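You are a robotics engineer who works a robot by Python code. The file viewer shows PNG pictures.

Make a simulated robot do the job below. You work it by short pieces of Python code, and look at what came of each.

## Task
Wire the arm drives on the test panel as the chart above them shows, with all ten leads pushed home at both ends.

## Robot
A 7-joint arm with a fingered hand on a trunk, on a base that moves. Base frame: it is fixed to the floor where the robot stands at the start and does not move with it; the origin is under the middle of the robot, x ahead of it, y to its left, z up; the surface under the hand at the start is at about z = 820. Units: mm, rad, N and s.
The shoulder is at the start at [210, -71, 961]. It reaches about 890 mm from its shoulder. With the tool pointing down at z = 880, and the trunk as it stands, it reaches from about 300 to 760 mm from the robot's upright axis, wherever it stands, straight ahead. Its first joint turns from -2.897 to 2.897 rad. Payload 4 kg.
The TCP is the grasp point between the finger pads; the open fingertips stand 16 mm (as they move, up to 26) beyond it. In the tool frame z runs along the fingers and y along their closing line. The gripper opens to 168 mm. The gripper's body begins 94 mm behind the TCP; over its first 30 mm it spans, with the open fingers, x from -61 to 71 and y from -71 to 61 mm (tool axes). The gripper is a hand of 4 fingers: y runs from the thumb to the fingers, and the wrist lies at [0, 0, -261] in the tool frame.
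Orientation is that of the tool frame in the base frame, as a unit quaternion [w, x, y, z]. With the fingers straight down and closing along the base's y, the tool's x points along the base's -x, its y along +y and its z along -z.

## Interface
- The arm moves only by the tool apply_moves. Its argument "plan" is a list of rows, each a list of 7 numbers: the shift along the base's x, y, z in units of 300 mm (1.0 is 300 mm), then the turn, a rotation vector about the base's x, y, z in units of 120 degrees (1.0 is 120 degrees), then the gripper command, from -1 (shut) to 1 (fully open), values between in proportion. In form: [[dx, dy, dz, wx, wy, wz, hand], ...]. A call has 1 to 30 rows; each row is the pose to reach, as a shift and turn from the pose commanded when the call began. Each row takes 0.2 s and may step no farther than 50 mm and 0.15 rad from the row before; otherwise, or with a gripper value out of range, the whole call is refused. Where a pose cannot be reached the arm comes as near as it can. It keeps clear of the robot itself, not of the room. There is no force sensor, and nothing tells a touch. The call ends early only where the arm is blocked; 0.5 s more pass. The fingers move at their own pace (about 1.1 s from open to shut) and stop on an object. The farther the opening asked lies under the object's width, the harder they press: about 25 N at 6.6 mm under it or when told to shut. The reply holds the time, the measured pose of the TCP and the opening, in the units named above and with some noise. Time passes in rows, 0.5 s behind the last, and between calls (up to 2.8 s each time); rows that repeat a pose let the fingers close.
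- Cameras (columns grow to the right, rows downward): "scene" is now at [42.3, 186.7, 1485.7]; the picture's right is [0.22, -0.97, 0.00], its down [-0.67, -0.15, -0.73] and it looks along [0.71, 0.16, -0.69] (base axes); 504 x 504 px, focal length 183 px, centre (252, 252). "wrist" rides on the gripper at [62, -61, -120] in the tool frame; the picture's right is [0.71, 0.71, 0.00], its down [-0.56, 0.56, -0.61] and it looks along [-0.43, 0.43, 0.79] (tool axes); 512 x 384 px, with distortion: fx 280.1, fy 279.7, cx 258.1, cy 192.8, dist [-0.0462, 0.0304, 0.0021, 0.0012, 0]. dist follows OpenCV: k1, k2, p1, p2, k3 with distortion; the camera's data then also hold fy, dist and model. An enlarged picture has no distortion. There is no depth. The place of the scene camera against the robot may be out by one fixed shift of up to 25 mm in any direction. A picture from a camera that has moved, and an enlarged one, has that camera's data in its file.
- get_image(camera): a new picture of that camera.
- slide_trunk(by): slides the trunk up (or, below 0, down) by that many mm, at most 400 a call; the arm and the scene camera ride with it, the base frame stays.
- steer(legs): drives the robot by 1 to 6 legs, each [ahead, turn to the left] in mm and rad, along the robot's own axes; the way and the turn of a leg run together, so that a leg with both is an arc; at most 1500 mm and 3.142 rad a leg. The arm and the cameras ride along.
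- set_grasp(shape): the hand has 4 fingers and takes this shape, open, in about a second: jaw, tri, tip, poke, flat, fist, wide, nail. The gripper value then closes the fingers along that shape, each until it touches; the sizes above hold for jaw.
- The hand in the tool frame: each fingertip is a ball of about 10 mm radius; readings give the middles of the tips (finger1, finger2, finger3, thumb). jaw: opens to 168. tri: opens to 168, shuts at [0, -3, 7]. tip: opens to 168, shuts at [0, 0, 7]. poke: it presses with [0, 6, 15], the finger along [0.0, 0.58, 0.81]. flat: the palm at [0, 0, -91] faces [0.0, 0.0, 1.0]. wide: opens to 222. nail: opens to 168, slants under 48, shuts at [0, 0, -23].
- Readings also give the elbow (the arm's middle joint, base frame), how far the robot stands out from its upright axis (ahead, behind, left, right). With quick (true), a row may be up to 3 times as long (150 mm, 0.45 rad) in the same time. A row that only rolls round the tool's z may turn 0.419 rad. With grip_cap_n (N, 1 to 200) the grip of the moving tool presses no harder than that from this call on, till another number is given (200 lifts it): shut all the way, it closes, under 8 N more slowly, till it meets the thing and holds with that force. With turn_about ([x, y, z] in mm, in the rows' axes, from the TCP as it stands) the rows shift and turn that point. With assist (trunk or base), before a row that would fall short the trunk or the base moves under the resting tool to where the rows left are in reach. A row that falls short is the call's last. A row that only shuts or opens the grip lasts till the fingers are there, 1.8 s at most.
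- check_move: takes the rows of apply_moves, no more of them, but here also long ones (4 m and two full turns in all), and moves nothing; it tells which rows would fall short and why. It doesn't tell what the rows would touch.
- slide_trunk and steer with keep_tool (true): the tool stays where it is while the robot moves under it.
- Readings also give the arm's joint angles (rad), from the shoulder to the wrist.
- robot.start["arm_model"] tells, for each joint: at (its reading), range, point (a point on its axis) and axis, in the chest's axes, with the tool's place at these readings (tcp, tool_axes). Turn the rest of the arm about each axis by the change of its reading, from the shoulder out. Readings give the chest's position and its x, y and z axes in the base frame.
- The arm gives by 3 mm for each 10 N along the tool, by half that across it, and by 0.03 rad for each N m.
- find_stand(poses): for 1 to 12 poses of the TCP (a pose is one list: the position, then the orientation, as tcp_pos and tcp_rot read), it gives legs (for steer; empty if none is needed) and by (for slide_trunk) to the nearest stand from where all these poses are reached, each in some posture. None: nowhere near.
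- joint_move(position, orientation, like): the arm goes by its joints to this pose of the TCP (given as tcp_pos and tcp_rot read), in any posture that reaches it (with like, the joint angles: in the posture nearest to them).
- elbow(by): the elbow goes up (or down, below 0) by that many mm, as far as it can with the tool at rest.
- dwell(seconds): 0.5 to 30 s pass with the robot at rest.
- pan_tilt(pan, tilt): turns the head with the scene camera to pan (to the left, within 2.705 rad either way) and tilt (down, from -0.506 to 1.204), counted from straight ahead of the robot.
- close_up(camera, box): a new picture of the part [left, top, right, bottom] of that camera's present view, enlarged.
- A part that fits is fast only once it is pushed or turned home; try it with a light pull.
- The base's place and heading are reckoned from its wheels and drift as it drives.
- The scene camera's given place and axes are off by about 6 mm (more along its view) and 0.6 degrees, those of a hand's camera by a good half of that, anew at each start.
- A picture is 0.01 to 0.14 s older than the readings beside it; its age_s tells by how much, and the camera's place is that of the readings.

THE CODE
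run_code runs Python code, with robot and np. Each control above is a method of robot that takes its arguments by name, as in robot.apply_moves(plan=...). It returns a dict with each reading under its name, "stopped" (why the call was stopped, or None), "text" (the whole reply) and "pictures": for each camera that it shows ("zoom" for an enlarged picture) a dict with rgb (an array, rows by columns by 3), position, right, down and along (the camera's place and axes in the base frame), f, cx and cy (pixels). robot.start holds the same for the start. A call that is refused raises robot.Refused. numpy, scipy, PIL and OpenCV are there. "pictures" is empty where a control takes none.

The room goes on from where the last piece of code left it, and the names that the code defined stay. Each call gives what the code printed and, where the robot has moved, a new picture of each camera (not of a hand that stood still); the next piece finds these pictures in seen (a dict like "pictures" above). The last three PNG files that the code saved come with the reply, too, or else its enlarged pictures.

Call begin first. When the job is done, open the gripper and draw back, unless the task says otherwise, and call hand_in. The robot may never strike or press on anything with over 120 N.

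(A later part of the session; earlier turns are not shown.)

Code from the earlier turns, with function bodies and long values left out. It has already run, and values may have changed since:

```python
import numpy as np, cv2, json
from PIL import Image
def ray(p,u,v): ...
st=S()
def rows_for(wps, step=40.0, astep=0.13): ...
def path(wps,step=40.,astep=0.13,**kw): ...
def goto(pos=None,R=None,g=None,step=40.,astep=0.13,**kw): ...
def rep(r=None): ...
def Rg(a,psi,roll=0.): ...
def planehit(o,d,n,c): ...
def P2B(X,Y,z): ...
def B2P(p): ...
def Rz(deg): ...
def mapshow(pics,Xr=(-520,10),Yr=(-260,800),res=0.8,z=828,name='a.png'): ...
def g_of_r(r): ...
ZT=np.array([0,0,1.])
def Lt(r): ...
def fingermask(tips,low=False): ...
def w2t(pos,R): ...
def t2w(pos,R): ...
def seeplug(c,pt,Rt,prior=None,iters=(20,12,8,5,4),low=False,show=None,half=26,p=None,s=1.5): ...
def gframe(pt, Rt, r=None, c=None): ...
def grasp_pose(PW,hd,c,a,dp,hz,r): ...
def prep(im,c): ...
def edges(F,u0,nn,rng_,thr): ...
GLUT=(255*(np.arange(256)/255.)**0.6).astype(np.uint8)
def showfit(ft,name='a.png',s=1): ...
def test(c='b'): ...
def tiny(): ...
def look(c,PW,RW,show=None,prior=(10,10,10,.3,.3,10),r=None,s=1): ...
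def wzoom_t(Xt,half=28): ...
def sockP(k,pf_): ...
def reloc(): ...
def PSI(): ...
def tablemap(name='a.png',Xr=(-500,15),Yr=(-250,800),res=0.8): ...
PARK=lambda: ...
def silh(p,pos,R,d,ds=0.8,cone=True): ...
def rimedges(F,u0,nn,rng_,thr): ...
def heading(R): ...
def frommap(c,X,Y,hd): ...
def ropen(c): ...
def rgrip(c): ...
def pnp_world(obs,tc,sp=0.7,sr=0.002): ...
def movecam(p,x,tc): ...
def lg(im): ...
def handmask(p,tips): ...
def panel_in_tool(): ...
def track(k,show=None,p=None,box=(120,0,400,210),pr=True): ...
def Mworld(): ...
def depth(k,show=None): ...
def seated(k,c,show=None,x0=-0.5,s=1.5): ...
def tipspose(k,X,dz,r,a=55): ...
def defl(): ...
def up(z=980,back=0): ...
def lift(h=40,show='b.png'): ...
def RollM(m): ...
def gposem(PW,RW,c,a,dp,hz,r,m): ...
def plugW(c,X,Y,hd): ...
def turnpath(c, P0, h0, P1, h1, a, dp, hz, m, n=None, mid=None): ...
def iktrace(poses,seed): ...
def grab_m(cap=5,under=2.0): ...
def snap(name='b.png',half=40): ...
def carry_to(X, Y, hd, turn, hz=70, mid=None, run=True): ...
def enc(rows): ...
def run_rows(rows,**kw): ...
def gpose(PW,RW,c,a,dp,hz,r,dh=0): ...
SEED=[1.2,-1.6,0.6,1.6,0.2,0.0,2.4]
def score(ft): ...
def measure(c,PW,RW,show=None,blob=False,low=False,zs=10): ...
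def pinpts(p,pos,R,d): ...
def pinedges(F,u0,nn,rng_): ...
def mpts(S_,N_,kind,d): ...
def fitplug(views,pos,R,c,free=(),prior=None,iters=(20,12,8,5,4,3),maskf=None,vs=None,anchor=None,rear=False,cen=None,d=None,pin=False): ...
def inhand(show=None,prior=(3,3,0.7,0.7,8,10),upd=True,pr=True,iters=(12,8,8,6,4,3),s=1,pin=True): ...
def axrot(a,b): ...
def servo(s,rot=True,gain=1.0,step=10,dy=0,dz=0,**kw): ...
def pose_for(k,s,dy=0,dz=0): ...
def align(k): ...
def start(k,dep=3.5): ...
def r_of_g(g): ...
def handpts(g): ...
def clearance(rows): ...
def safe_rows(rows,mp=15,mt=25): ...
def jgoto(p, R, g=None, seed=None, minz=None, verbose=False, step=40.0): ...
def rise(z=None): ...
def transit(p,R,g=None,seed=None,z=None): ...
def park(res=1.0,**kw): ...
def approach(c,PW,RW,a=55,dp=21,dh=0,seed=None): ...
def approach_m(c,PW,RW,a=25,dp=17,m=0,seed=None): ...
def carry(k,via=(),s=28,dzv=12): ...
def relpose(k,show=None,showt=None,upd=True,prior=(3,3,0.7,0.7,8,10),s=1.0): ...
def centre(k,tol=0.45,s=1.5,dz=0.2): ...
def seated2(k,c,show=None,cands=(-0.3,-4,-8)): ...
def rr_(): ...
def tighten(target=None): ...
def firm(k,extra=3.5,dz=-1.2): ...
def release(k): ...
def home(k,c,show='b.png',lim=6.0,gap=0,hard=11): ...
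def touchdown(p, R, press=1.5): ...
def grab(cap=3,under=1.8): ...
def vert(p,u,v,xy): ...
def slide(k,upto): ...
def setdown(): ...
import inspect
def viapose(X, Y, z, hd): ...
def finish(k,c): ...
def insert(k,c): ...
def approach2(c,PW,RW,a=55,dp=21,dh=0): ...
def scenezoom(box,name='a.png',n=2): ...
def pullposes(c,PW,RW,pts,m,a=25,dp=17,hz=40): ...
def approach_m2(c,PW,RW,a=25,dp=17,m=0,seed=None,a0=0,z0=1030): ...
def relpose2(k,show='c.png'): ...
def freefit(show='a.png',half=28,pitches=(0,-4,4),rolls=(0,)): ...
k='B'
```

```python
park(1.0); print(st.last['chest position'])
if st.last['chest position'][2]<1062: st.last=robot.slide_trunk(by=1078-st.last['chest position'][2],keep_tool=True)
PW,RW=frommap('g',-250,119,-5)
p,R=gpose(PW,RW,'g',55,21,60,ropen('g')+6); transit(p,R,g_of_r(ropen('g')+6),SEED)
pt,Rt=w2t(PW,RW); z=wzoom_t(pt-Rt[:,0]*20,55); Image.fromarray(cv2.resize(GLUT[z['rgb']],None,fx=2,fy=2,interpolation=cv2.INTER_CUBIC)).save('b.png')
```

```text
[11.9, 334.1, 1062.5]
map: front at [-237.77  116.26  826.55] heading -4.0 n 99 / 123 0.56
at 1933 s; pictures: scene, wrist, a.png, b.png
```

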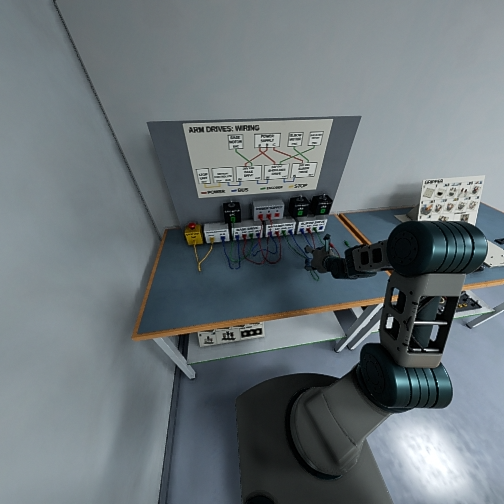

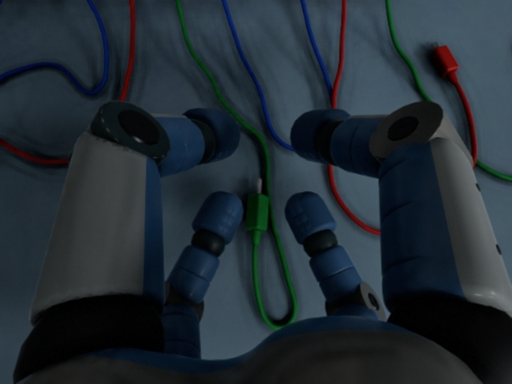

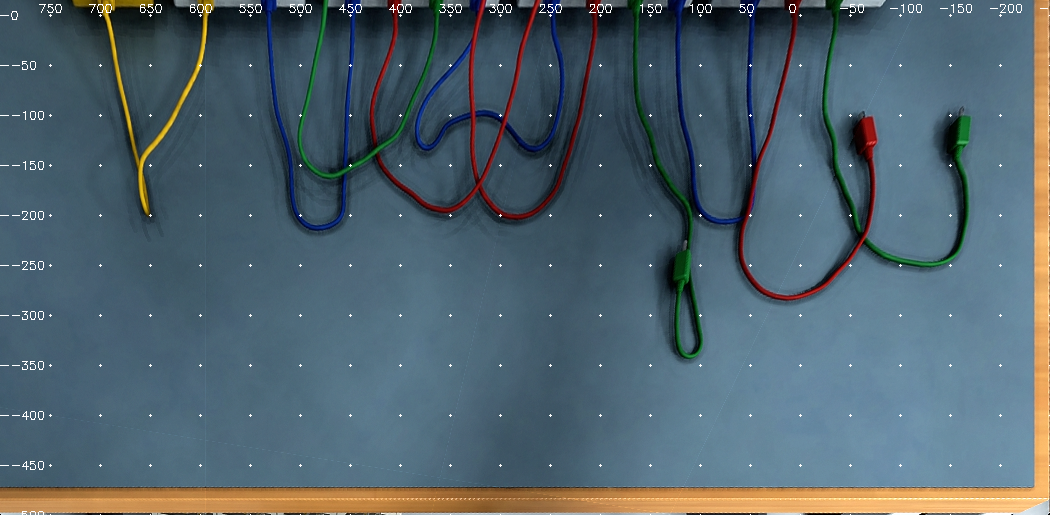

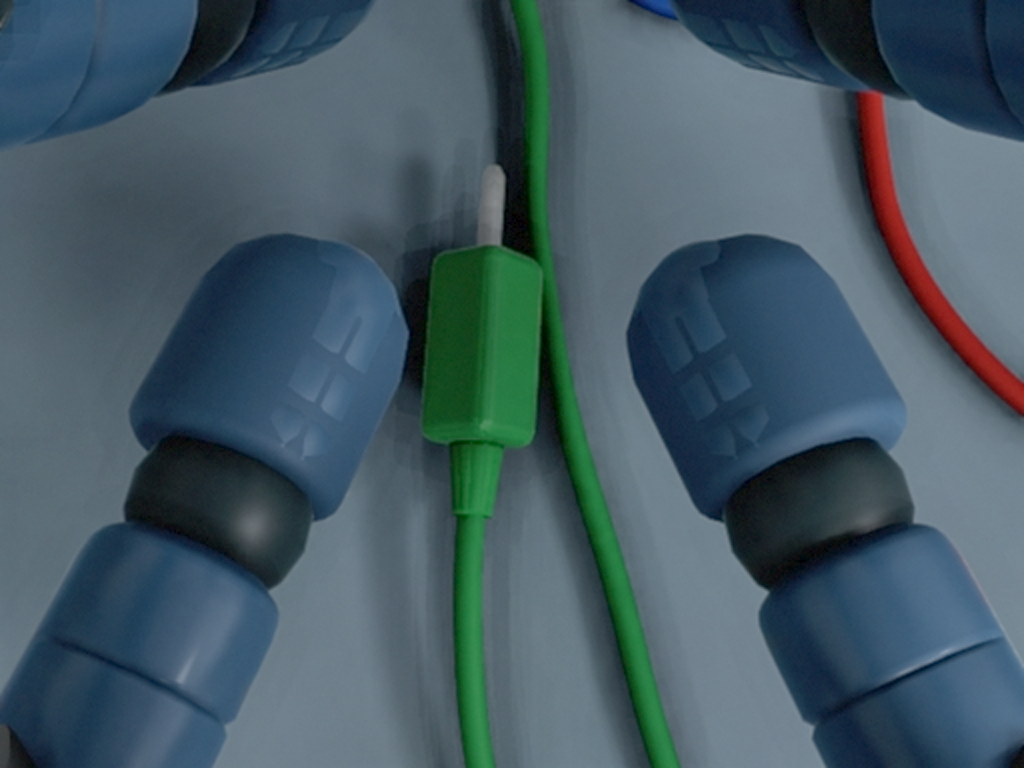

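```python
def px2P(z,u,v,zz,s=2):
    pw=dict(z); pw['position']=st.pos+st.R@z['position']
    for kk in('right','down','along'): pw[kk]=st.R@z[kk]
    return B2P(planehit(*ray(pw,(u+.5)/s-.5,(v+.5)/s-.5),np.array([0,0,1.]),zz)).round(1)
for nm,u,v,zz in [('pin',493,168,829),('front',488,250,835),('rear',477,445,832),('cord',525,10,822),('cord',538,200,822),('cord',565,400,822),('cord',650,730,822),('blue',650,8,822),('red',880,200,822)]: print(nm,px2P(z,u,v,zz))
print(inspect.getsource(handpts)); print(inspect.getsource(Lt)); print(ZT)
def tip1(X,Y,hz,r=42,a=22,psi=60,roll=45):
    R=Rg(a,psi,roll); T=[np.array(t,float) for t in ([r,0,ZT],[0,r,ZT],[-r,0,ZT],[0,-r,ZT])]; t=min(T,key=lambda t:(R@t)[2])
    return P2B(X,Y,820+hz)-R@t,R
for roll in (45,-45,135,-135):
    print(roll,iktrace([tip1(-205,128,60,roll=roll),tip1(-205,128,10,roll=roll),tip1(-258,85,10,roll=roll)],st.last['joint angles']).round(2))
p,R=tip1(-205,128,10); print([(B2P(p+R@x).round(0).tolist(),rad) for x,rad in handpts(g_of_r(42))])
```

```text
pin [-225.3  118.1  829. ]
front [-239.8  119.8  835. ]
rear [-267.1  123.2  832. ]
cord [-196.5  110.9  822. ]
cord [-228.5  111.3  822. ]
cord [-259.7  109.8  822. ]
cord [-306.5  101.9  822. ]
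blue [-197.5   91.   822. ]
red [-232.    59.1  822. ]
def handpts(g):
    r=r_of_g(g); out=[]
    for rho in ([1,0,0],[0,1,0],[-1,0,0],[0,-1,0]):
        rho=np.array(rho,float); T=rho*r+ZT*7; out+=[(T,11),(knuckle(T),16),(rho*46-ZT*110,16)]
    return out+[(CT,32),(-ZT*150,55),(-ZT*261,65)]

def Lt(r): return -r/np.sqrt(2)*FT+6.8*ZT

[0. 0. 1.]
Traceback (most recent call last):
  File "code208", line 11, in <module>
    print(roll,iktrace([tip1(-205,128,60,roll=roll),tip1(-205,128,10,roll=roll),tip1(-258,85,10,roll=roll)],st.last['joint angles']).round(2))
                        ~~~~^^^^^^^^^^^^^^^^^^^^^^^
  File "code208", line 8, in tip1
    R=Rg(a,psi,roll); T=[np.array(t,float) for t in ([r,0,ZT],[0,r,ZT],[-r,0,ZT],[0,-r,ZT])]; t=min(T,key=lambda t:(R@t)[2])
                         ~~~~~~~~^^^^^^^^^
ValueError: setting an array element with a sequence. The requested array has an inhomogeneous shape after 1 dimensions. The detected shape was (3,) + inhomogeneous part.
at 1933 s; pictures: none, as the robot has not moved
```

```python
def tip1(X,Y,hz,r=42,a=22,psi=60,roll=45):
    R=Rg(a,psi,roll); T=[np.array(t,float) for t in ([r,0,7],[0,r,7],[-r,0,7],[0,-r,7])]; t=min(T,key=lambda t:(R@t)[2])
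    return P2B(X,Y,820+hz)-R@t,R
for roll in (45,-45):
    print(roll,iktrace([tip1(-205,128,60,roll=roll),tip1(-205,128,10,roll=roll),tip1(-258,85,10,roll=roll)],st.last['joint angles']).round(2))
    p,R=tip1(-205,128,10,roll=roll); print([(B2P(p+R@x).round(0).tolist(),rad) for x,rad in handpts(g_of_r(42))])
```

```text
45 [[ 0.79 -0.41  0.8   1.19 -0.69  0.96  2.38  0.01]
 [ 0.82 -0.46  0.87  1.25 -0.59  0.85  2.28  0.  ]
 [ 0.96 -0.52  0.77  1.42 -0.57  0.81  2.15  0.  ]]
[([-148.0, 137.0, 846.0], 11), ([-138.0, 105.0, 898.0], 16), ([-170.0, 98.0, 954.0], 16), ([-205.0, 128.0, 830.0], 11), ([-230.0, 90.0, 872.0], 16), ([-232.0, 89.0, 937.0], 16), ([-218.0, 184.0, 846.0], 11), ([-252.0, 181.0, 898.0], 16), ([-246.0, 150.0, 954.0], 16), ([-162.0, 193.0, 861.0], 11), ([-160.0, 196.0, 923.0], 16), ([-184.0, 159.0, 971.0], 16), ([-126.0, 134.0, 986.0], 32), ([-216.0, 112.0, 991.0], 55), ([-239.0, 77.0, 1094.0], 65)]
-45 [[ 0.89 -0.53  0.84  1.11 -0.71  0.98  0.87  0.01]
 [ 0.92 -0.59  0.91  1.16 -0.6   0.88  0.76  0.  ]
 [ 1.08 -0.68  0.82  1.33 -0.58  0.83  0.64  0.  ]]
[([-162.0, 193.0, 861.0], 11), ([-160.0, 196.0, 923.0], 16), ([-184.0, 159.0, 971.0], 16), ([-148.0, 137.0, 846.0], 11), ([-138.0, 105.0, 898.0], 16), ([-170.0, 98.0, 954.0], 16), ([-205.0, 128.0, 830.0], 11), ([-230.0, 90.0, 872.0], 16), ([-232.0, 89.0, 937.0], 16), ([-218.0, 184.0, 846.0], 11), ([-252.0, 181.0, 898.0], 16), ([-246.0, 150.0, 954.0], 16), ([-229.0, 203.0, 986.0], 32), ([-216.0, 112.0, 991.0], 55), ([-239.0, 77.0, 1094.0], 65)]
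at 1933 s; pictures: none, as the robot has not moved
```

```python
goto(st.pos+[0,0,60],step=20)
safe_rows(rows_for([(*tip1(-207,128,70),g_of_r(42))],20,0.1),10,15); st.last=robot.dwell(seconds=0.8)
path([(*tip1(-207,129,25),None,12),(*tip1(-207,129,10.5),None,4)]); print(defl())
path([(*tip1(-211,106,10.5),None,5),(*tip1(-228,91,10.5),None,5),(*tip1(-258,86,10.5),None,5)]); print(defl())
path([(*tip1(-258,90,14),None,4),(*tip1(-258,92,80),None,15)]); park(1.0); mapshow(st.map,(-380,-120),(-20,240),0.3,name='b.png');
```

```text
[-0.44 -3.14  0.38]
[-1.57 -2.9   1.18]
Traceback (most recent call last):
  File "code89", line 53, in park
    rise(); jgoto(*PARK(),g=g_of_r(28),seed=[1.36,-0.47,0.63,0.79,-0.49,1.1,2.48]); tablemap(res=res,**kw)
    ~~~~^^
  File "code89", line 47, in rise
    if wps: path(wps)
            ~~~~^^^^^
  File "code4", line 30, in path
    def path(wps,step=40.,astep=0.13,**kw): return run_rows(rows_for(wps,step,astep),**kw)
                                                   ~~~~~~~~^^^^^^^^^^^^^^^^^^^^^^^^^^^^^^^
  File "code76", line 10, in run_rows
    raise RuntimeError('move ended early: %s %s q=%s'%(r['stopped'],[r[k] for k in short],r['joint angles']))
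RuntimeError: move ended early: None ['row 4 (row 4: joint 5 at its end (1 is at the shoulder); short by 18.0 mm and 0.0 rad)'] q=[0.571, 0.087, 0.716, 0.93, -1.454, 1.185, 2.936]
at 1947 s; pictures: scene, wrist
```

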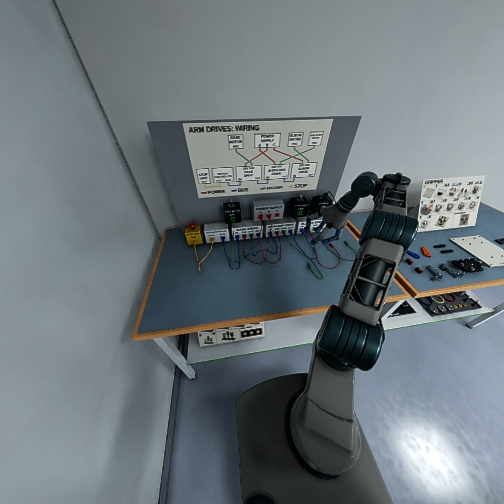

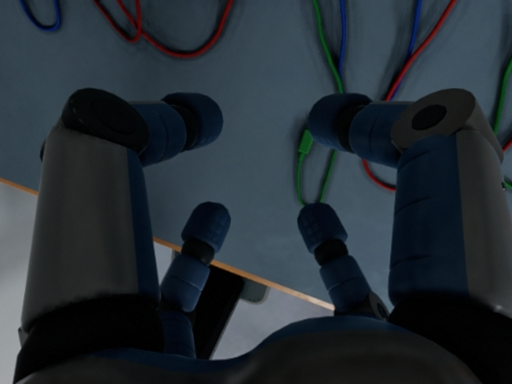

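```python
print(B2P(st.pos)); P=B2P(st.pos)
safe_rows(rows_for([(P2B(P[0]-20,P[1]-20,P[2]),Rg(40,10),g_of_r(28))],20,0.08)); park(1.0); mapshow(st.map,(-380,-120),(-20,240),0.3,name='b.png'); rep()
```

```text
[-239.82  120.5  1013.5 ]
t 1951.8 tcp [590.5, -192.0, 1061.4] err [-0.44 -1.58  1.4 ] rerr(deg) [0.01 0.33 0.08] open 38.4 q [0.417, 0.815, 0.721, 0.826, -0.761, 0.981, 2.382] elbow [303.8, 93.0, 1234.8]
at 1952 s; pictures: scene, wrist, a.png, b.png
```

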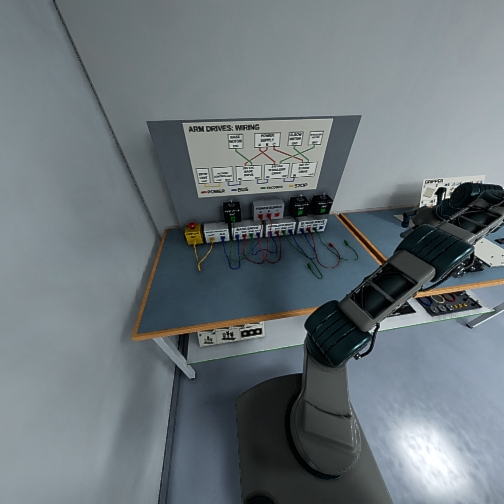

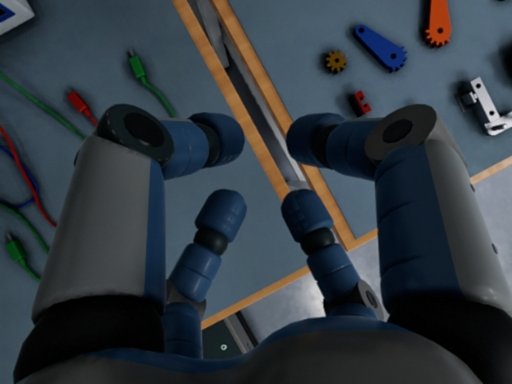

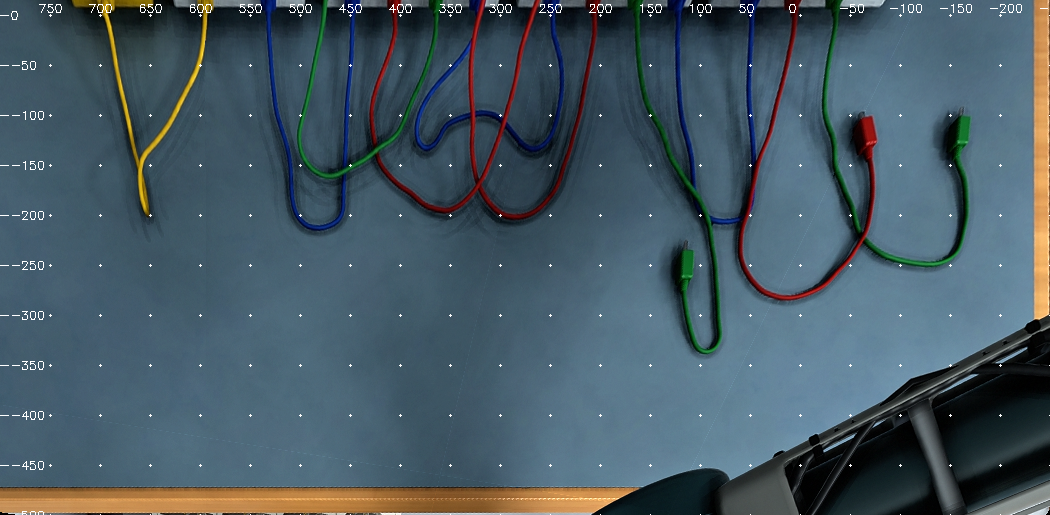

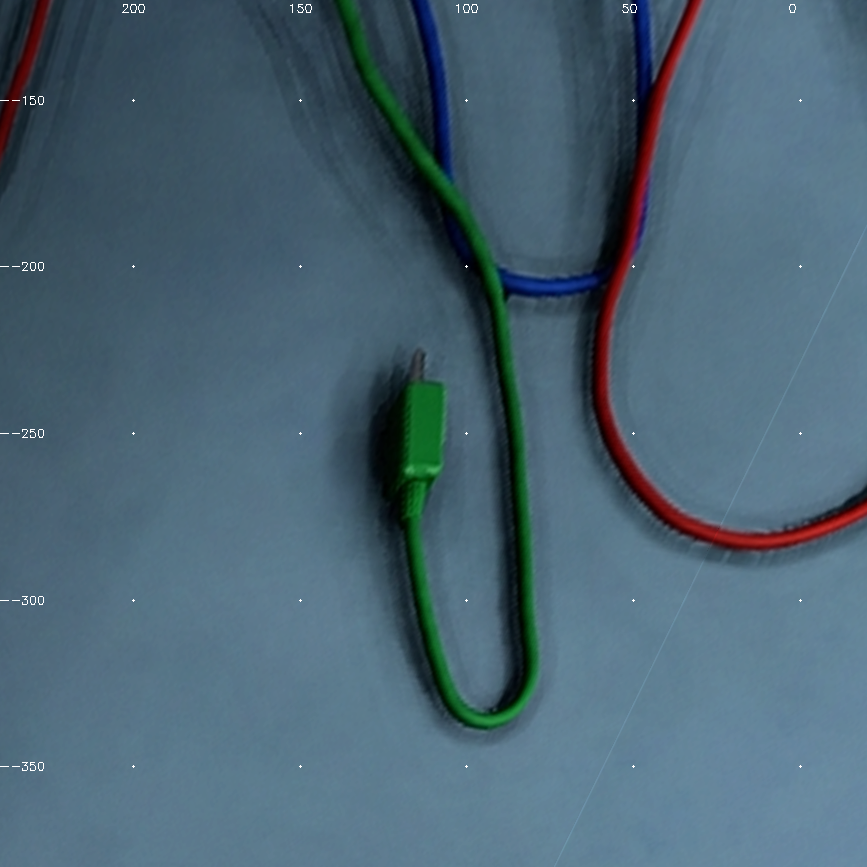

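```python
print(st.last['chest position']); st.last=robot.slide_trunk(by=15,keep_tool=True)
PW,RW=frommap('r',-118,-68,3)
ft=approach('r',PW,RW,a=55,dp=21); rep()
```

```text
[13.4, 332.5, 1060.2]
map: front at [-105.36  -62.46  826.55] heading 11.5 n 122 / 127 0.17
 plug [-105.3  -60.5  824.6] ypr [10.9  0.   0.1] n 102 11 14 0.31 | defl [ 0.2 -1.6  3.6]
 plug [-105.6  -60.1  824.7] ypr [10.4 -0.   0. ] n 98 11 11 0.31 | defl [ 0.2 -3.   2.2]
t 1957.2 tcp [787.1, -13.4, 862.9] err [ 0.38 -2.95  2.25] rerr(deg) [-0.08 -0.11  0.09] open 32.9 q [0.283, 0.717, 1.34, 0.756, -0.953, 0.354, 1.834] elbow [389.0, 88.8, 1109.9]
at 1957 s; pictures: scene, wrist, a.png
```

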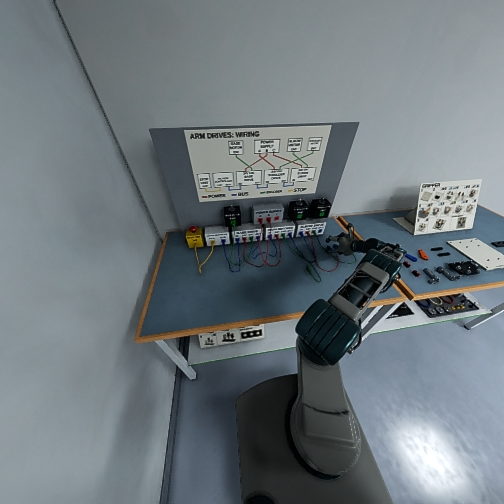

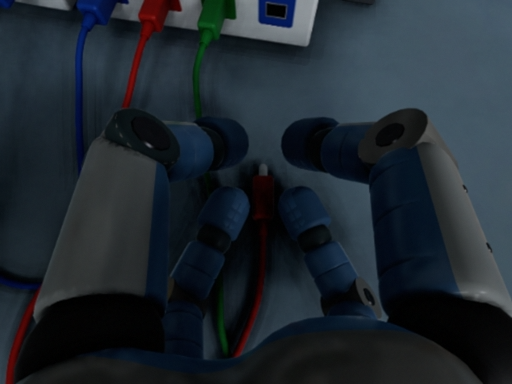

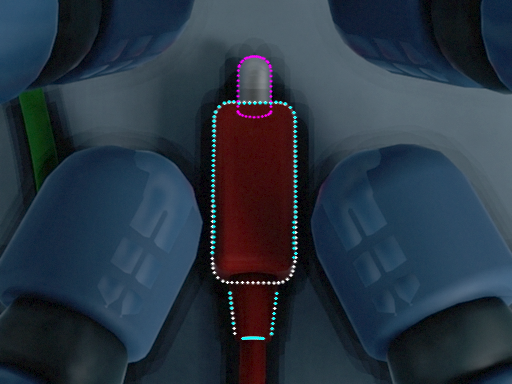

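```python
goto(st.pos+[0,0,20],step=10); st.last=robot.elbow(by=120); rep(); goto(st.pos-[0,0,20],step=10)
ft=measure('r',st.pl['P'],st.pl['R'],'a.png',zs=2); st.pl['P'],st.pl['R']=ft['P'],Rz(heading(ft['RW']))
ft=grab(); ft=lift(40,'b.png'); rep()
```

```text
t 1959.5 tcp [786.6, -14.2, 881.9] err [-0.12 -3.75  1.25] rerr(deg) [-0.08 -0.11  0.09] open 32.9 q [0.712, 0.143, 1.121, 1.119, -0.815, 0.201, 1.772] elbow [379.7, 56.4, 1166.9]
 plug [-105.4  -60.1  824.9] ypr [10.4  0.   0. ] n 99 11 11 0.23 | defl [-0.7 -3.9  1.5]
 touchdown at -1.5, give 1.9
 shut: 17.5 [18.2 20.2 20.  18.3] defl [-1.1 -2.6  2.8]
 in hand: pinch [-22.7  -0.5   5. ] tilt,yaw,roll [55.   0.3  0.4] | tip [-93.2 -57.5 823.7] ypr [10.8 -0.   0.4] n 49 11 5 9 0.30 | defl [-1.1 -2.6  2.8]
 in hand: pinch [-22.4  -0.7   5.8] tilt,yaw,roll [53.7  0.6 -1.8] | tip [-93.  -57.4 864.1] ypr [11.  -1.3 -1.8] n 56 10 5 12 0.25 | defl [-1.2 -1.7  0.8]
t 1966.6 tcp [785.5, -11.7, 884.6] err [-1.06 -1.74  0.83] rerr(deg) [-0.09  0.05  0.05] open 17.7 q [0.7, 0.155, 1.103, 1.145, -0.808, 0.192, 1.772] elbow [381.5, 59.1, 1171.1]
at 1967 s; pictures: scene, wrist, a.png, b.png
```

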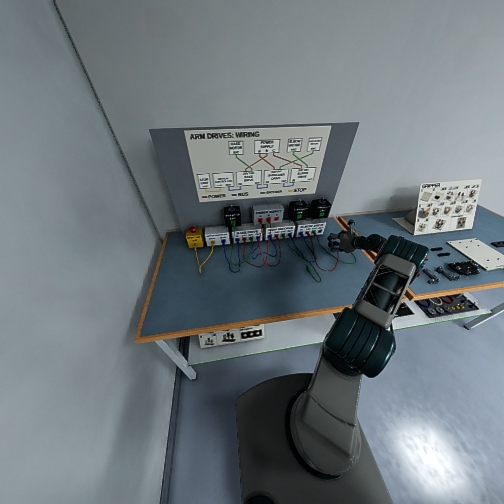

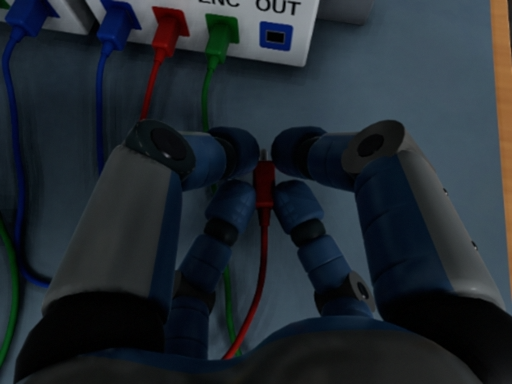

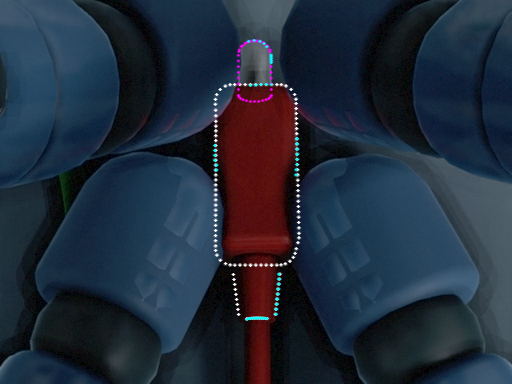

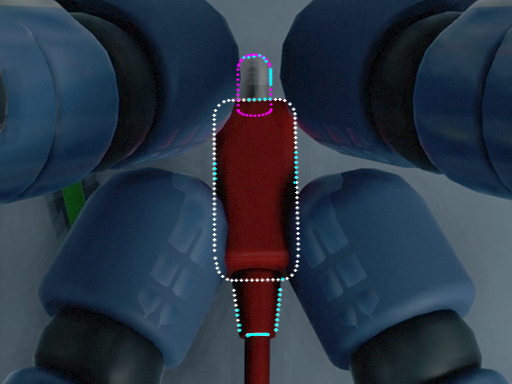

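```python
k='C'
r=carry(k,via=[viapose(-90,-55,960,8),viapose(-85,-10,1075,5),viapose(-85,130,1075,2),viapose(-75,222,1015,0)],dzv=12); scenezoom([230,190,360,320],'a.png'); rep()
```

```text
tip-hole [-29.33  -1.54   1.62] ypr [-0.1 -0.   5. ] | pinch [-22.6   0.1   4.9] n 44 11 4 12 0.27 | panel 106 defl [-0.4 -1.9  2.1]
t 1975.7 tcp [831.1, 285.0, 1001.2] err [-0.3  -1.89  2.08] rerr(deg) [ 0.27  0.16 -0.05] open 17.6 q [0.11, 0.136, 0.435, 1.82, -0.199, -0.033, 2.206] elbow [378.0, 303.4, 1306.6]
at 1976 s; pictures: scene, wrist, a.png
```

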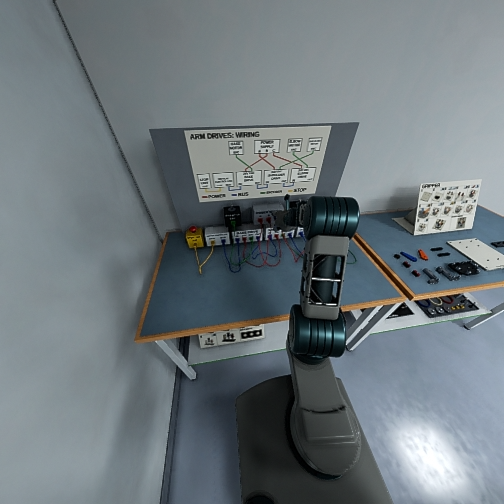

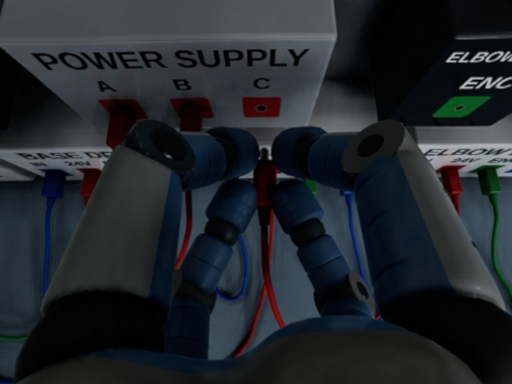

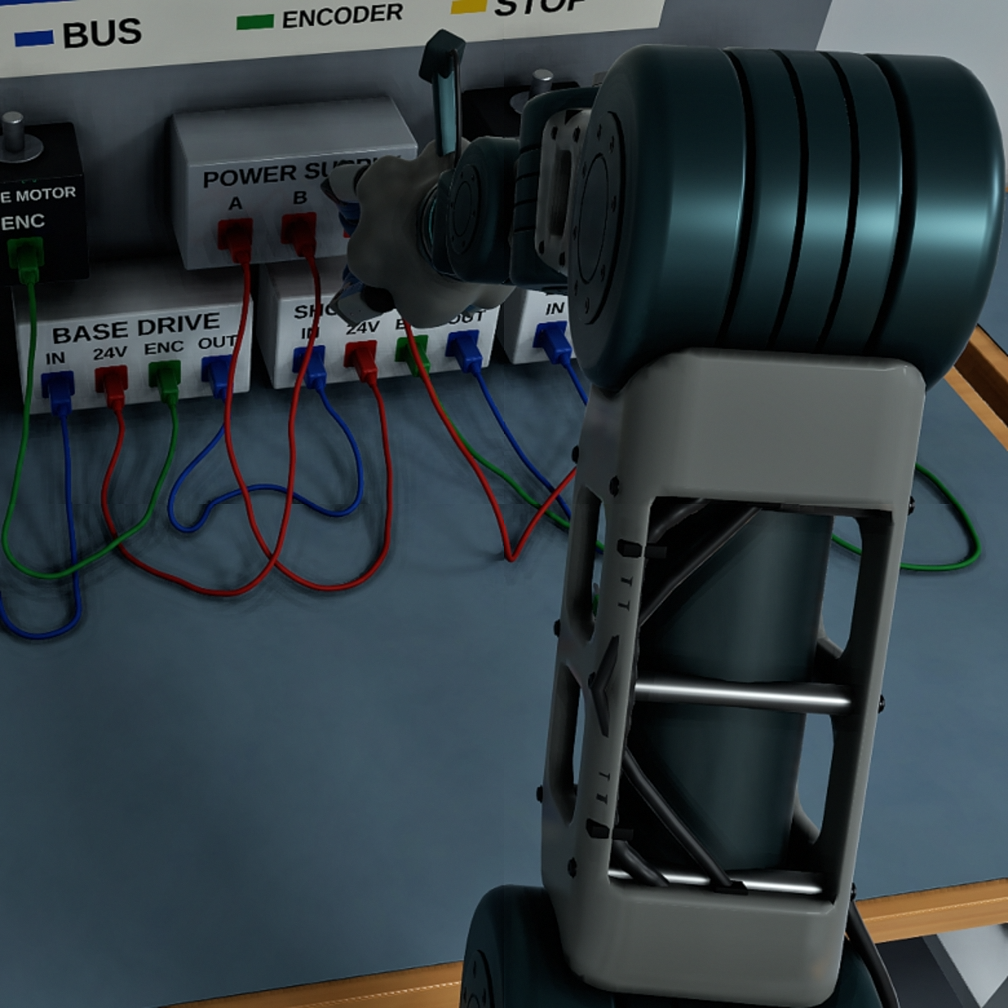

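```python
r=align(k); print(centre(k)); relpose(k,'c.png',s=1.5);
```

```text
(weak fit: pitch kept)
 tip-hole [-10.05   3.27  -0.45] ypr [ 8.3 -0.6  4.9] | pinch [-22.5   0.8   4.9] n 25 0 5 7 0.75 | panel 71 defl [-2.5 -2.9  1.6]
 tip-hole [-3.54 -3.04  0.32] ypr [-7.  -0.  -0.3] | pinch [-22.4   0.    4.8] n 44 10 2 11 0.35 | panel 25 defl [-0.3 -3.6  0.1]
 tip-hole [-2.13 -1.03  0.54] ypr [-7.5 -1.1 -1.6] | pinch [-22.4  -0.5   5.6] n 48 11 4 13 0.24 | panel 27 defl [ 0.6 -1.6  0.8]
  (weak fit: pitch kept)
 tip-hole [-1.98  0.15  0.46] ypr [-7.6 -1.1 -1.7] | pinch [-22.5  -0.5   5.6] n 47 10 4 11 0.40 | panel 28 defl [-0.4 -1.5  0.3]
True
 tip-hole [-1.97  0.13  0.13] ypr [-7.6 -0.8 -1.5] | pinch [-22.5  -0.5   5.8] n 48 10 4 10 0.35 | panel 29 defl [-0.4 -1.5  0.3]
at 1979 s; pictures: scene, wrist, c.png
```

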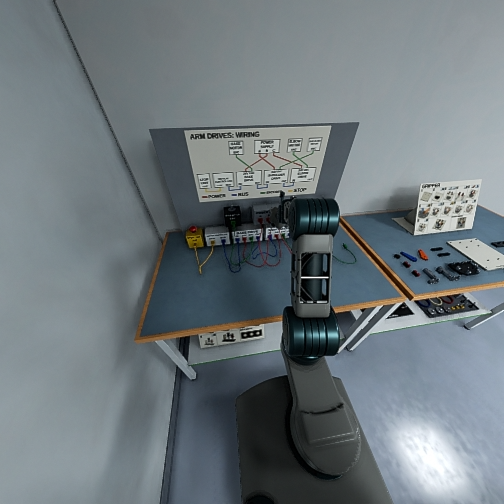

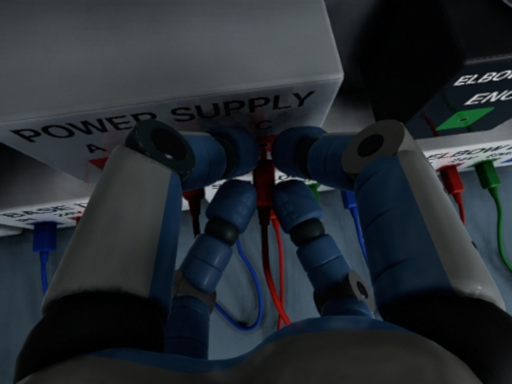

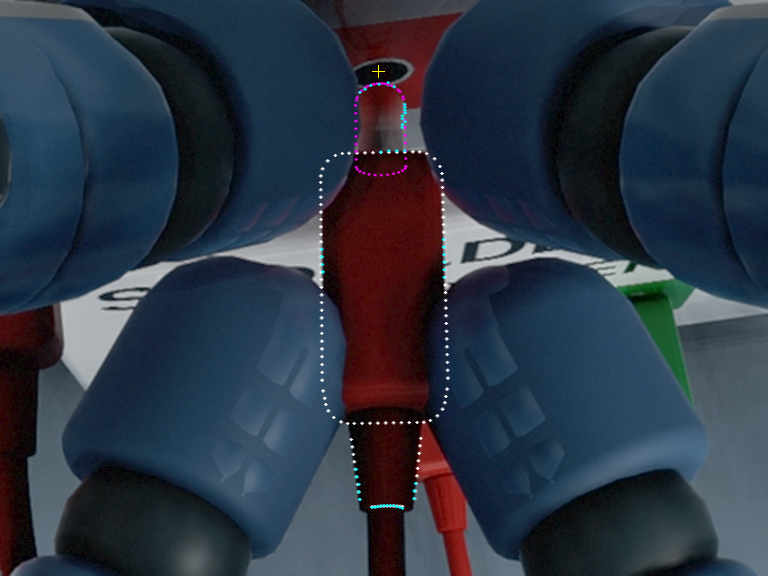

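```python
servo(4.5,rot=False); relpose(k); servo(4,rot=True); relpose(k); servo(2,rot=False,gain=0.8); relpose(k); print(centre(k)); relpose(k,'c.png',s=1.5);
```

```text
(weak fit: pitch kept)
 tip-hole [-4.   -0.18  1.32] ypr [-7.4 -0.8 -0.2] | pinch [-22.5   0.1   5.3] n 47 10 5 11 0.29 | panel 33 defl [-1.2 -3.2  1.9]
  (weak fit: pitch kept)
 tip-hole [-4.27 -0.29 -1.14] ypr [-0.2  0.1 -0.4] | pinch [-22.4   0.1   5.3] n 42 10 5 12 0.24 | panel 39 defl [-0.8 -2.6  0.8]
  (weak fit: pitch kept)
 tip-hole [-1.87  0.54  0.06] ypr [-0.2  0.1 -0.4] | pinch [-22.4   0.2   5.3] n 48 10 4 11 0.43 | panel 29 defl [-1.4 -1.4  1.1]
  (weak fit: pitch kept)
 tip-hole [-1.82  0.47  0.13] ypr [-0.3  0.2  0.1] | pinch [-22.5   0.2   5.3] n 43 11 4 12 0.31 | panel 28 defl [-1.6 -1.2  1.4]
  (weak fit: pitch kept)
 tip-hole [-0.8  -0.63 -0.36] ypr [ 0.1  0.3 -2.1] | pinch [-22.6   0.1   5.5] n 46 11 3 11 0.31 | panel 21 defl [-0.2 -2.9  1. ]
 tip-hole [-0.1   0.27  1.77] ypr [-0.1 -3.3 -0.3] | pinch [-22.9  -0.3   6.3] n 45 8 4 12 0.48 | panel 19 defl [ 0.2 -3.   1.1]
 tip-hole [-1.65 -0.76 -0.09] ypr [-0.4 -0.1 -1.2] | pinch [-22.7  -0.4   5.3] n 45 11 4 9 0.21 | panel 28 defl [-0.8 -2.3  0.8]
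  (weak fit: pitch kept)
 tip-hole [-1.34  0.08 -0.42] ypr [-0.7 -0.  -2.3] | pinch [-22.8  -0.4   5.4] n 47 10 4 7 0.49 | panel 27 defl [-1.  -2.3  0.3]
False
  (weak fit: pitch kept)
 tip-hole [-1.32  0.41 -0.5 ] ypr [-0.3  0.  -0.4] | pinch [-22.8  -0.3   5.4] n 42 11 4 8 0.28 | panel 28 defl [-1.  -2.3  0.3]
at 1984 s; pictures: scene, wrist, c.png
```

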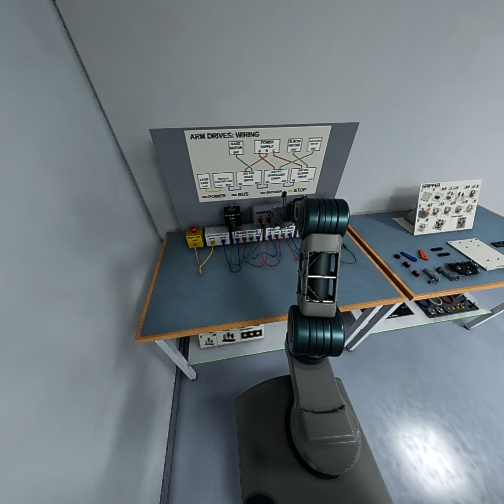

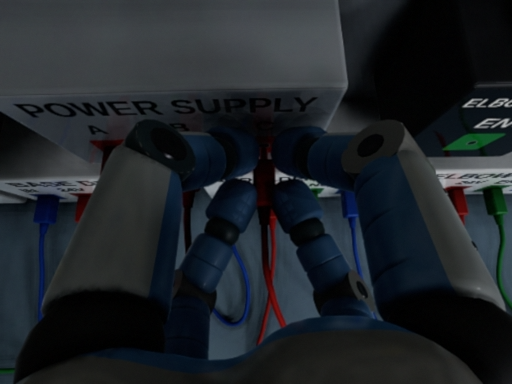

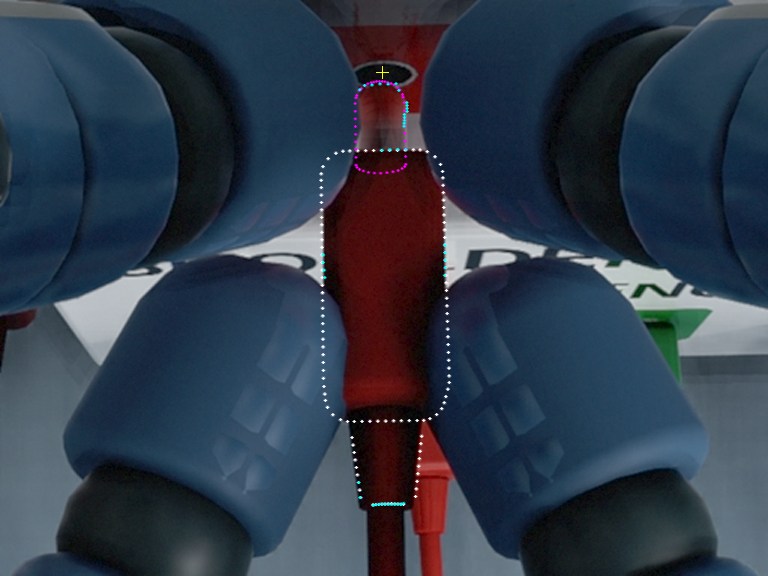

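```python
insert(k,'r')
```

```text
track: too few patches 1
  (weak fit: pitch kept)
 tip-hole [ 3.16  0.36 -0.62] ypr [-0.4 -0.  -1.7] | pinch [-22.5  -0.4   5.5] n 39 11 0 7 0.42 | panel 0 defl [-1.  -2.6  1.2]
 firm: 16.8 [ 9.  17.8 18.3 10.1] defl [-1.4 -2.2  1. ]
  push [(3.0, [-2.6, -2.3, 1.6]), (6.0, [-3.9, -2.9, 1.2]), (9.0, [-5.2, -2.5, 1.1]), (10.8, [-7.0, -2.5, 0.9])] advance 4.8 of 6.3
 open: 34.7 [26.  26.9 26.2 27. ]
 seated C : gap 3.56 [ 0.2 -0.4] ypr [-1.  -3.5 -1.4] n 75 11 0.45 panel 67
 home: (defl,advance-gap) [(-0.4, 2.0), (-0.7, 3.9), (-2.5, 4.3), (-4.3, 4.7), (-3.9, 7.3), (-5.8, 7.7), (-7.2, 8.5)] [-8.2 -3.3  2.6]
 seated C : gap -0.57 [-0.1 -0.4] ypr [ 0.1 -1.6 -1.7] n 80 11 0.67 panel 154
final gap C -0.57
at 2010 s; pictures: scene, wrist, a.png, b.png
```

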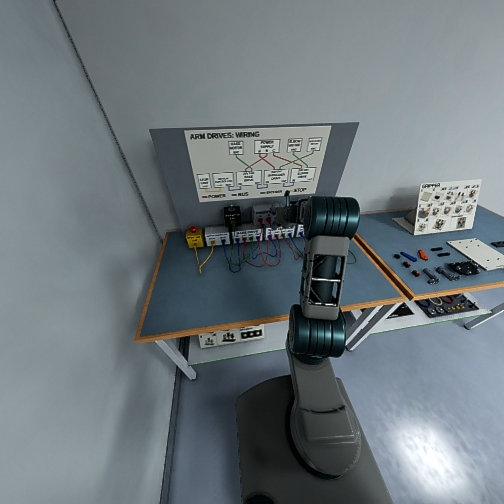

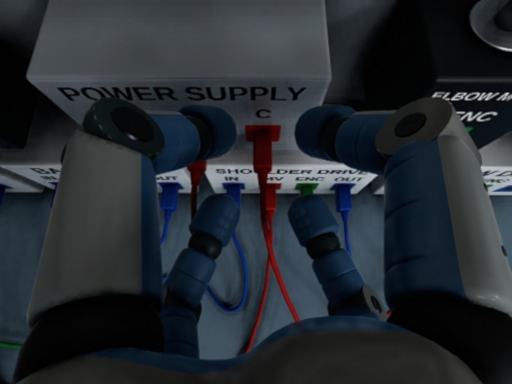

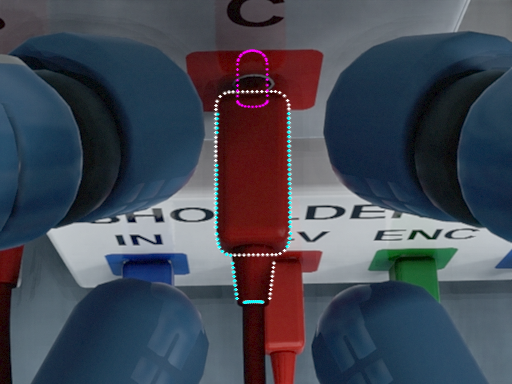

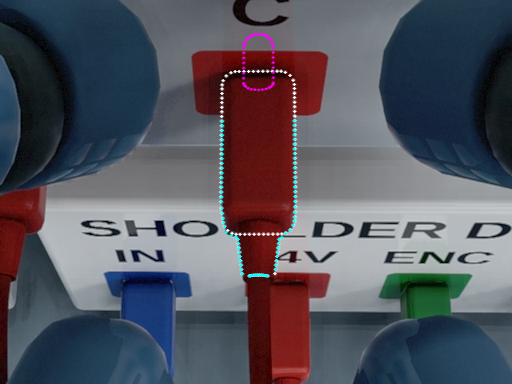

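```python
park(1.0); rep(); print(st.last['chest position']); scenezoom([250,190,370,310],'b.png')
```

```text
t 2014.9 tcp [588.7, -192.9, 1060.7] err [-2.24 -2.48  0.7 ] rerr(deg) [0.25 0.13 0.28] open 36.6 q [0.803, 0.278, 0.504, 1.271, -0.464, 0.787, 2.197] elbow [278.9, 90.1, 1295.0]
[12.4, 334.2, 1082.9]
at 2015 s; pictures: scene, wrist, a.png, b.png
```

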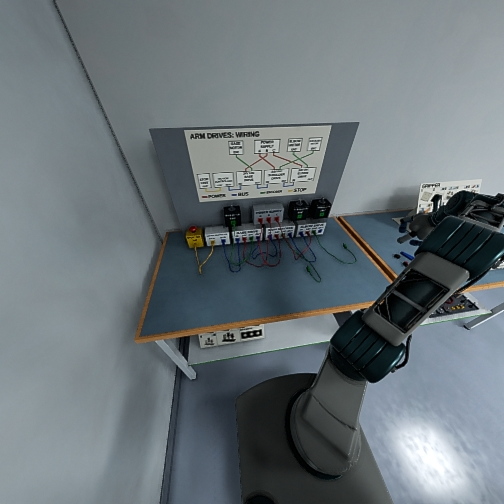

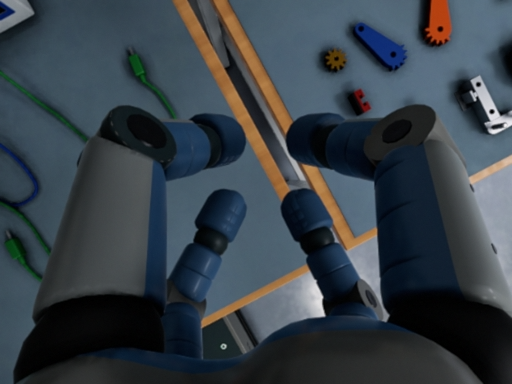

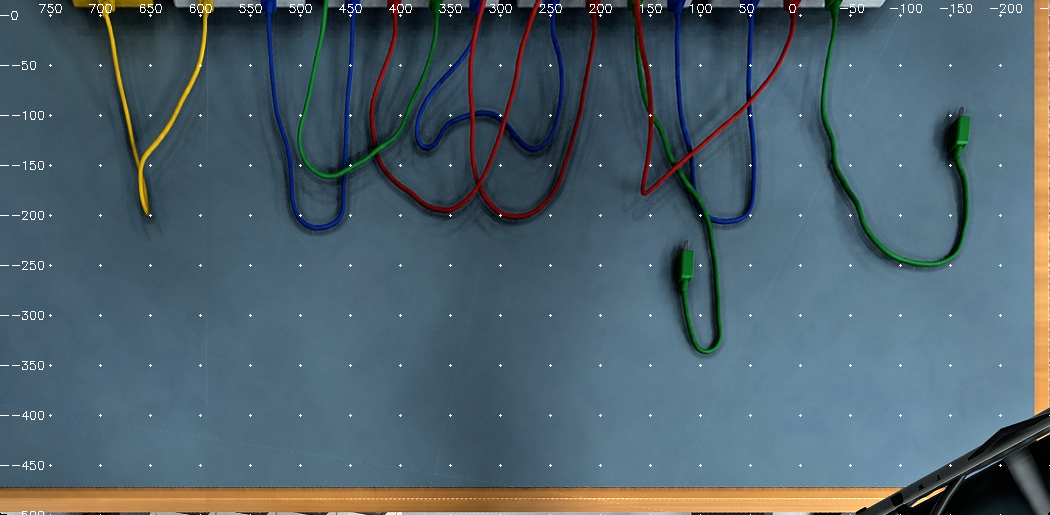

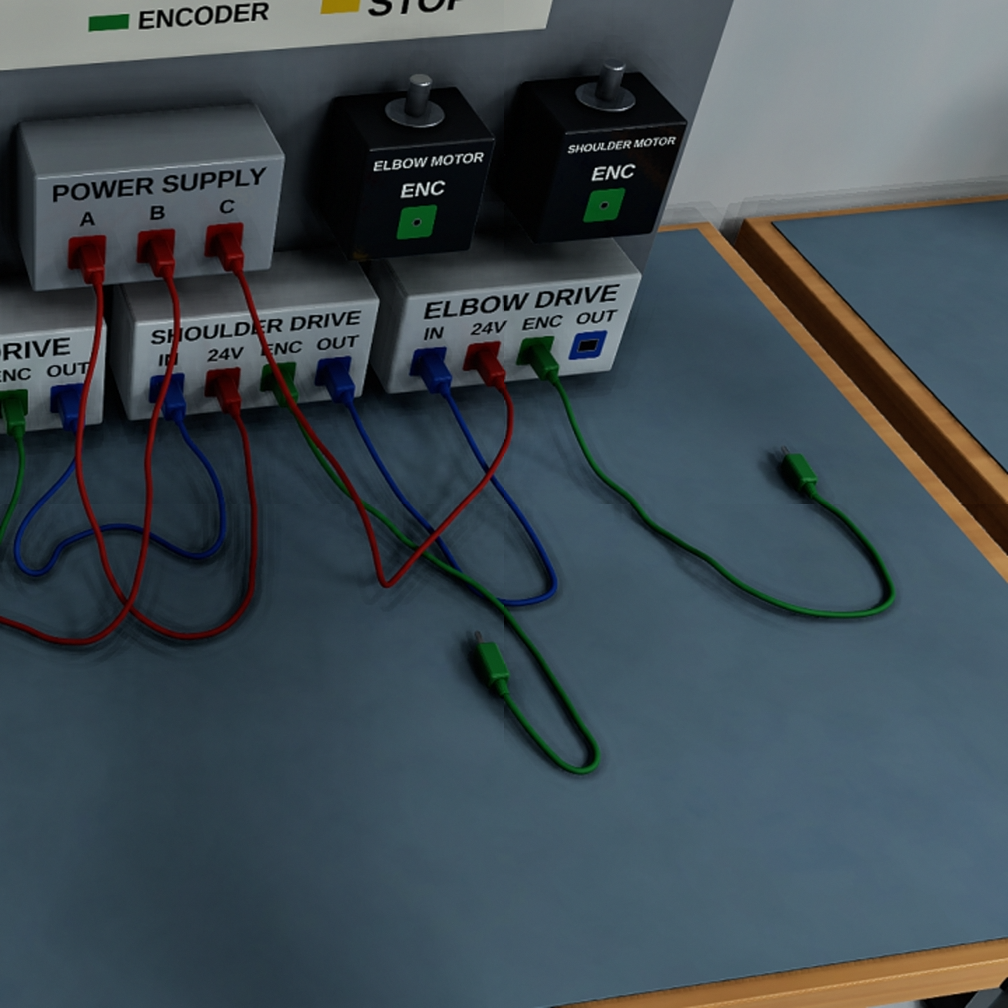

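```python
PW,RW=frommap('g',-116,-162,0)
print(iktrace([gpose(PW,RW,'g',55,22,45,26),gpose(PW,RW,'g',55,22,10,26)],st.last['joint angles']).round(2))
ft=approach('g',PW,RW,a=55,dp=21); rep()
```

```text
map: front at [-104.58 -160.56  826.55] heading -5.4 n 118 / 123 0.32
[[ 0.72  0.15  1.16  0.99 -0.63  0.16  1.95  0.  ]
 [ 0.73  0.15  1.26  0.94 -0.62  0.12  1.92  0.  ]]
 plug [-103.6 -160.   824.9] ypr [-6.1  0.1  0. ] n 102 11 14 0.25 | defl [-0.5 -1.4  1.9]
 plug [-104.3 -158.4  826.1] ypr [-6.3 -0.   0. ] n 92 8 11 0.20 | defl [-1.2 -3.8  1.2]
t 2019.0 tcp [793.7, -108.4, 862.2] err [-0.89 -3.84  1.18] rerr(deg) [ 0.03 -0.1   0.29] open 31.9 q [0.731, 0.14, 1.227, 0.956, -0.621, 0.134, 1.937] elbow [382.5, 49.2, 1138.7]
at 2019 s; pictures: scene, wrist, a.png
```

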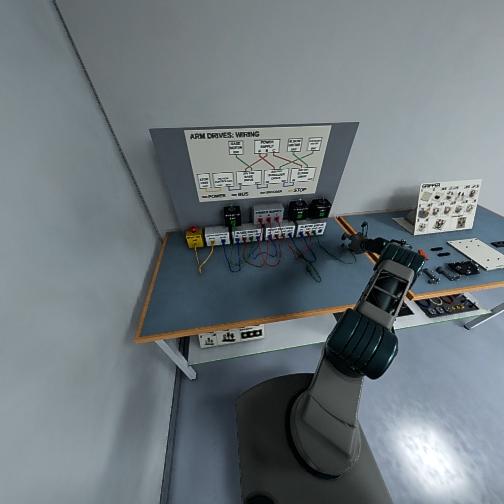

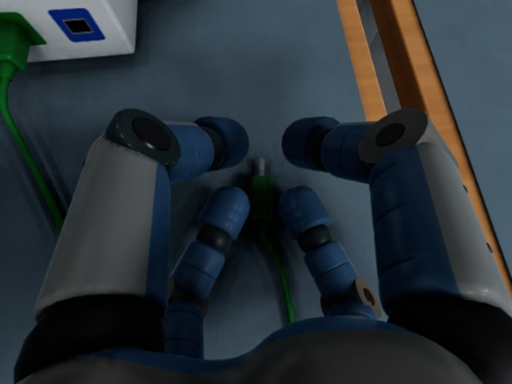

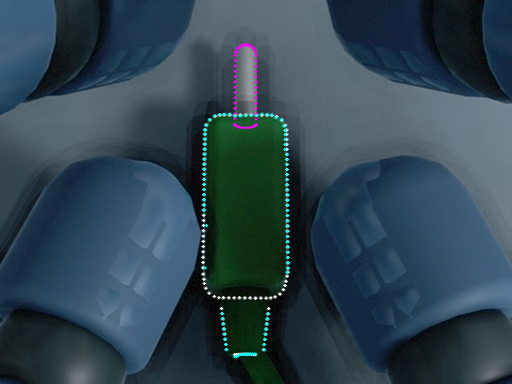

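```python
ft=grab(); ft=lift(40,'b.png'); k='EM'
r=carry(k,via=[viapose(-100,-140,950,-5),viapose(-95,-50,1020,-2),viapose(-80,70,1010,0)],dzv=12); relpose(k,'c.png',s=1.5); rep()
```

```text
touchdown at -1.5, give 1.6
 shut: 25.0 [17.6 20.  20.2 17.6] defl [-0.5 -2.3  1.4]
 in hand: pinch [-22.3  -0.1   4.3] tilt,yaw,roll [54.9  1.8 -0.1] | tip [ -88.8 -158.4  825.4] ypr [-4.5 -0.1 -0.1] n 46 7 4 16 0.28 | defl [-0.5 -2.3  1.4]
 in hand: pinch [-22.4  -0.3   4.8] tilt,yaw,roll [54.3  1.8 -2.8] | tip [ -88.7 -158.4  865.4] ypr [-4.5 -0.7 -2.9] n 53 6 3 14 0.16 | defl [-0.8 -1.1  2. ]
 tip-hole [-29.49  -2.33   2.33] ypr [ 0.   0.1 -3.1] | pinch [-22.3  -0.4   4.4] n 52 8 3 14 0.37 | panel 84 defl [-1.4 -2.6  1.4]
 tip-hole [-29.51  -2.61   2.13] ypr [-0.   0.1 -3.5] | pinch [-22.3  -0.4   4.4] n 52 6 3 15 0.38 | panel 84 defl [-1.4 -2.6  1.4]
t 2032.4 tcp [836.0, 153.8, 999.9] err [-1.21 -2.69  1.43] rerr(deg) [ 0.21 -0.    0.02] open 25.0 q [0.396, 0.061, 0.552, 1.644, -0.353, 0.042, 2.112] elbow [381.9, 219.0, 1288.9]
at 2036 s; pictures: scene, wrist, a.png, b.png, c.png
```

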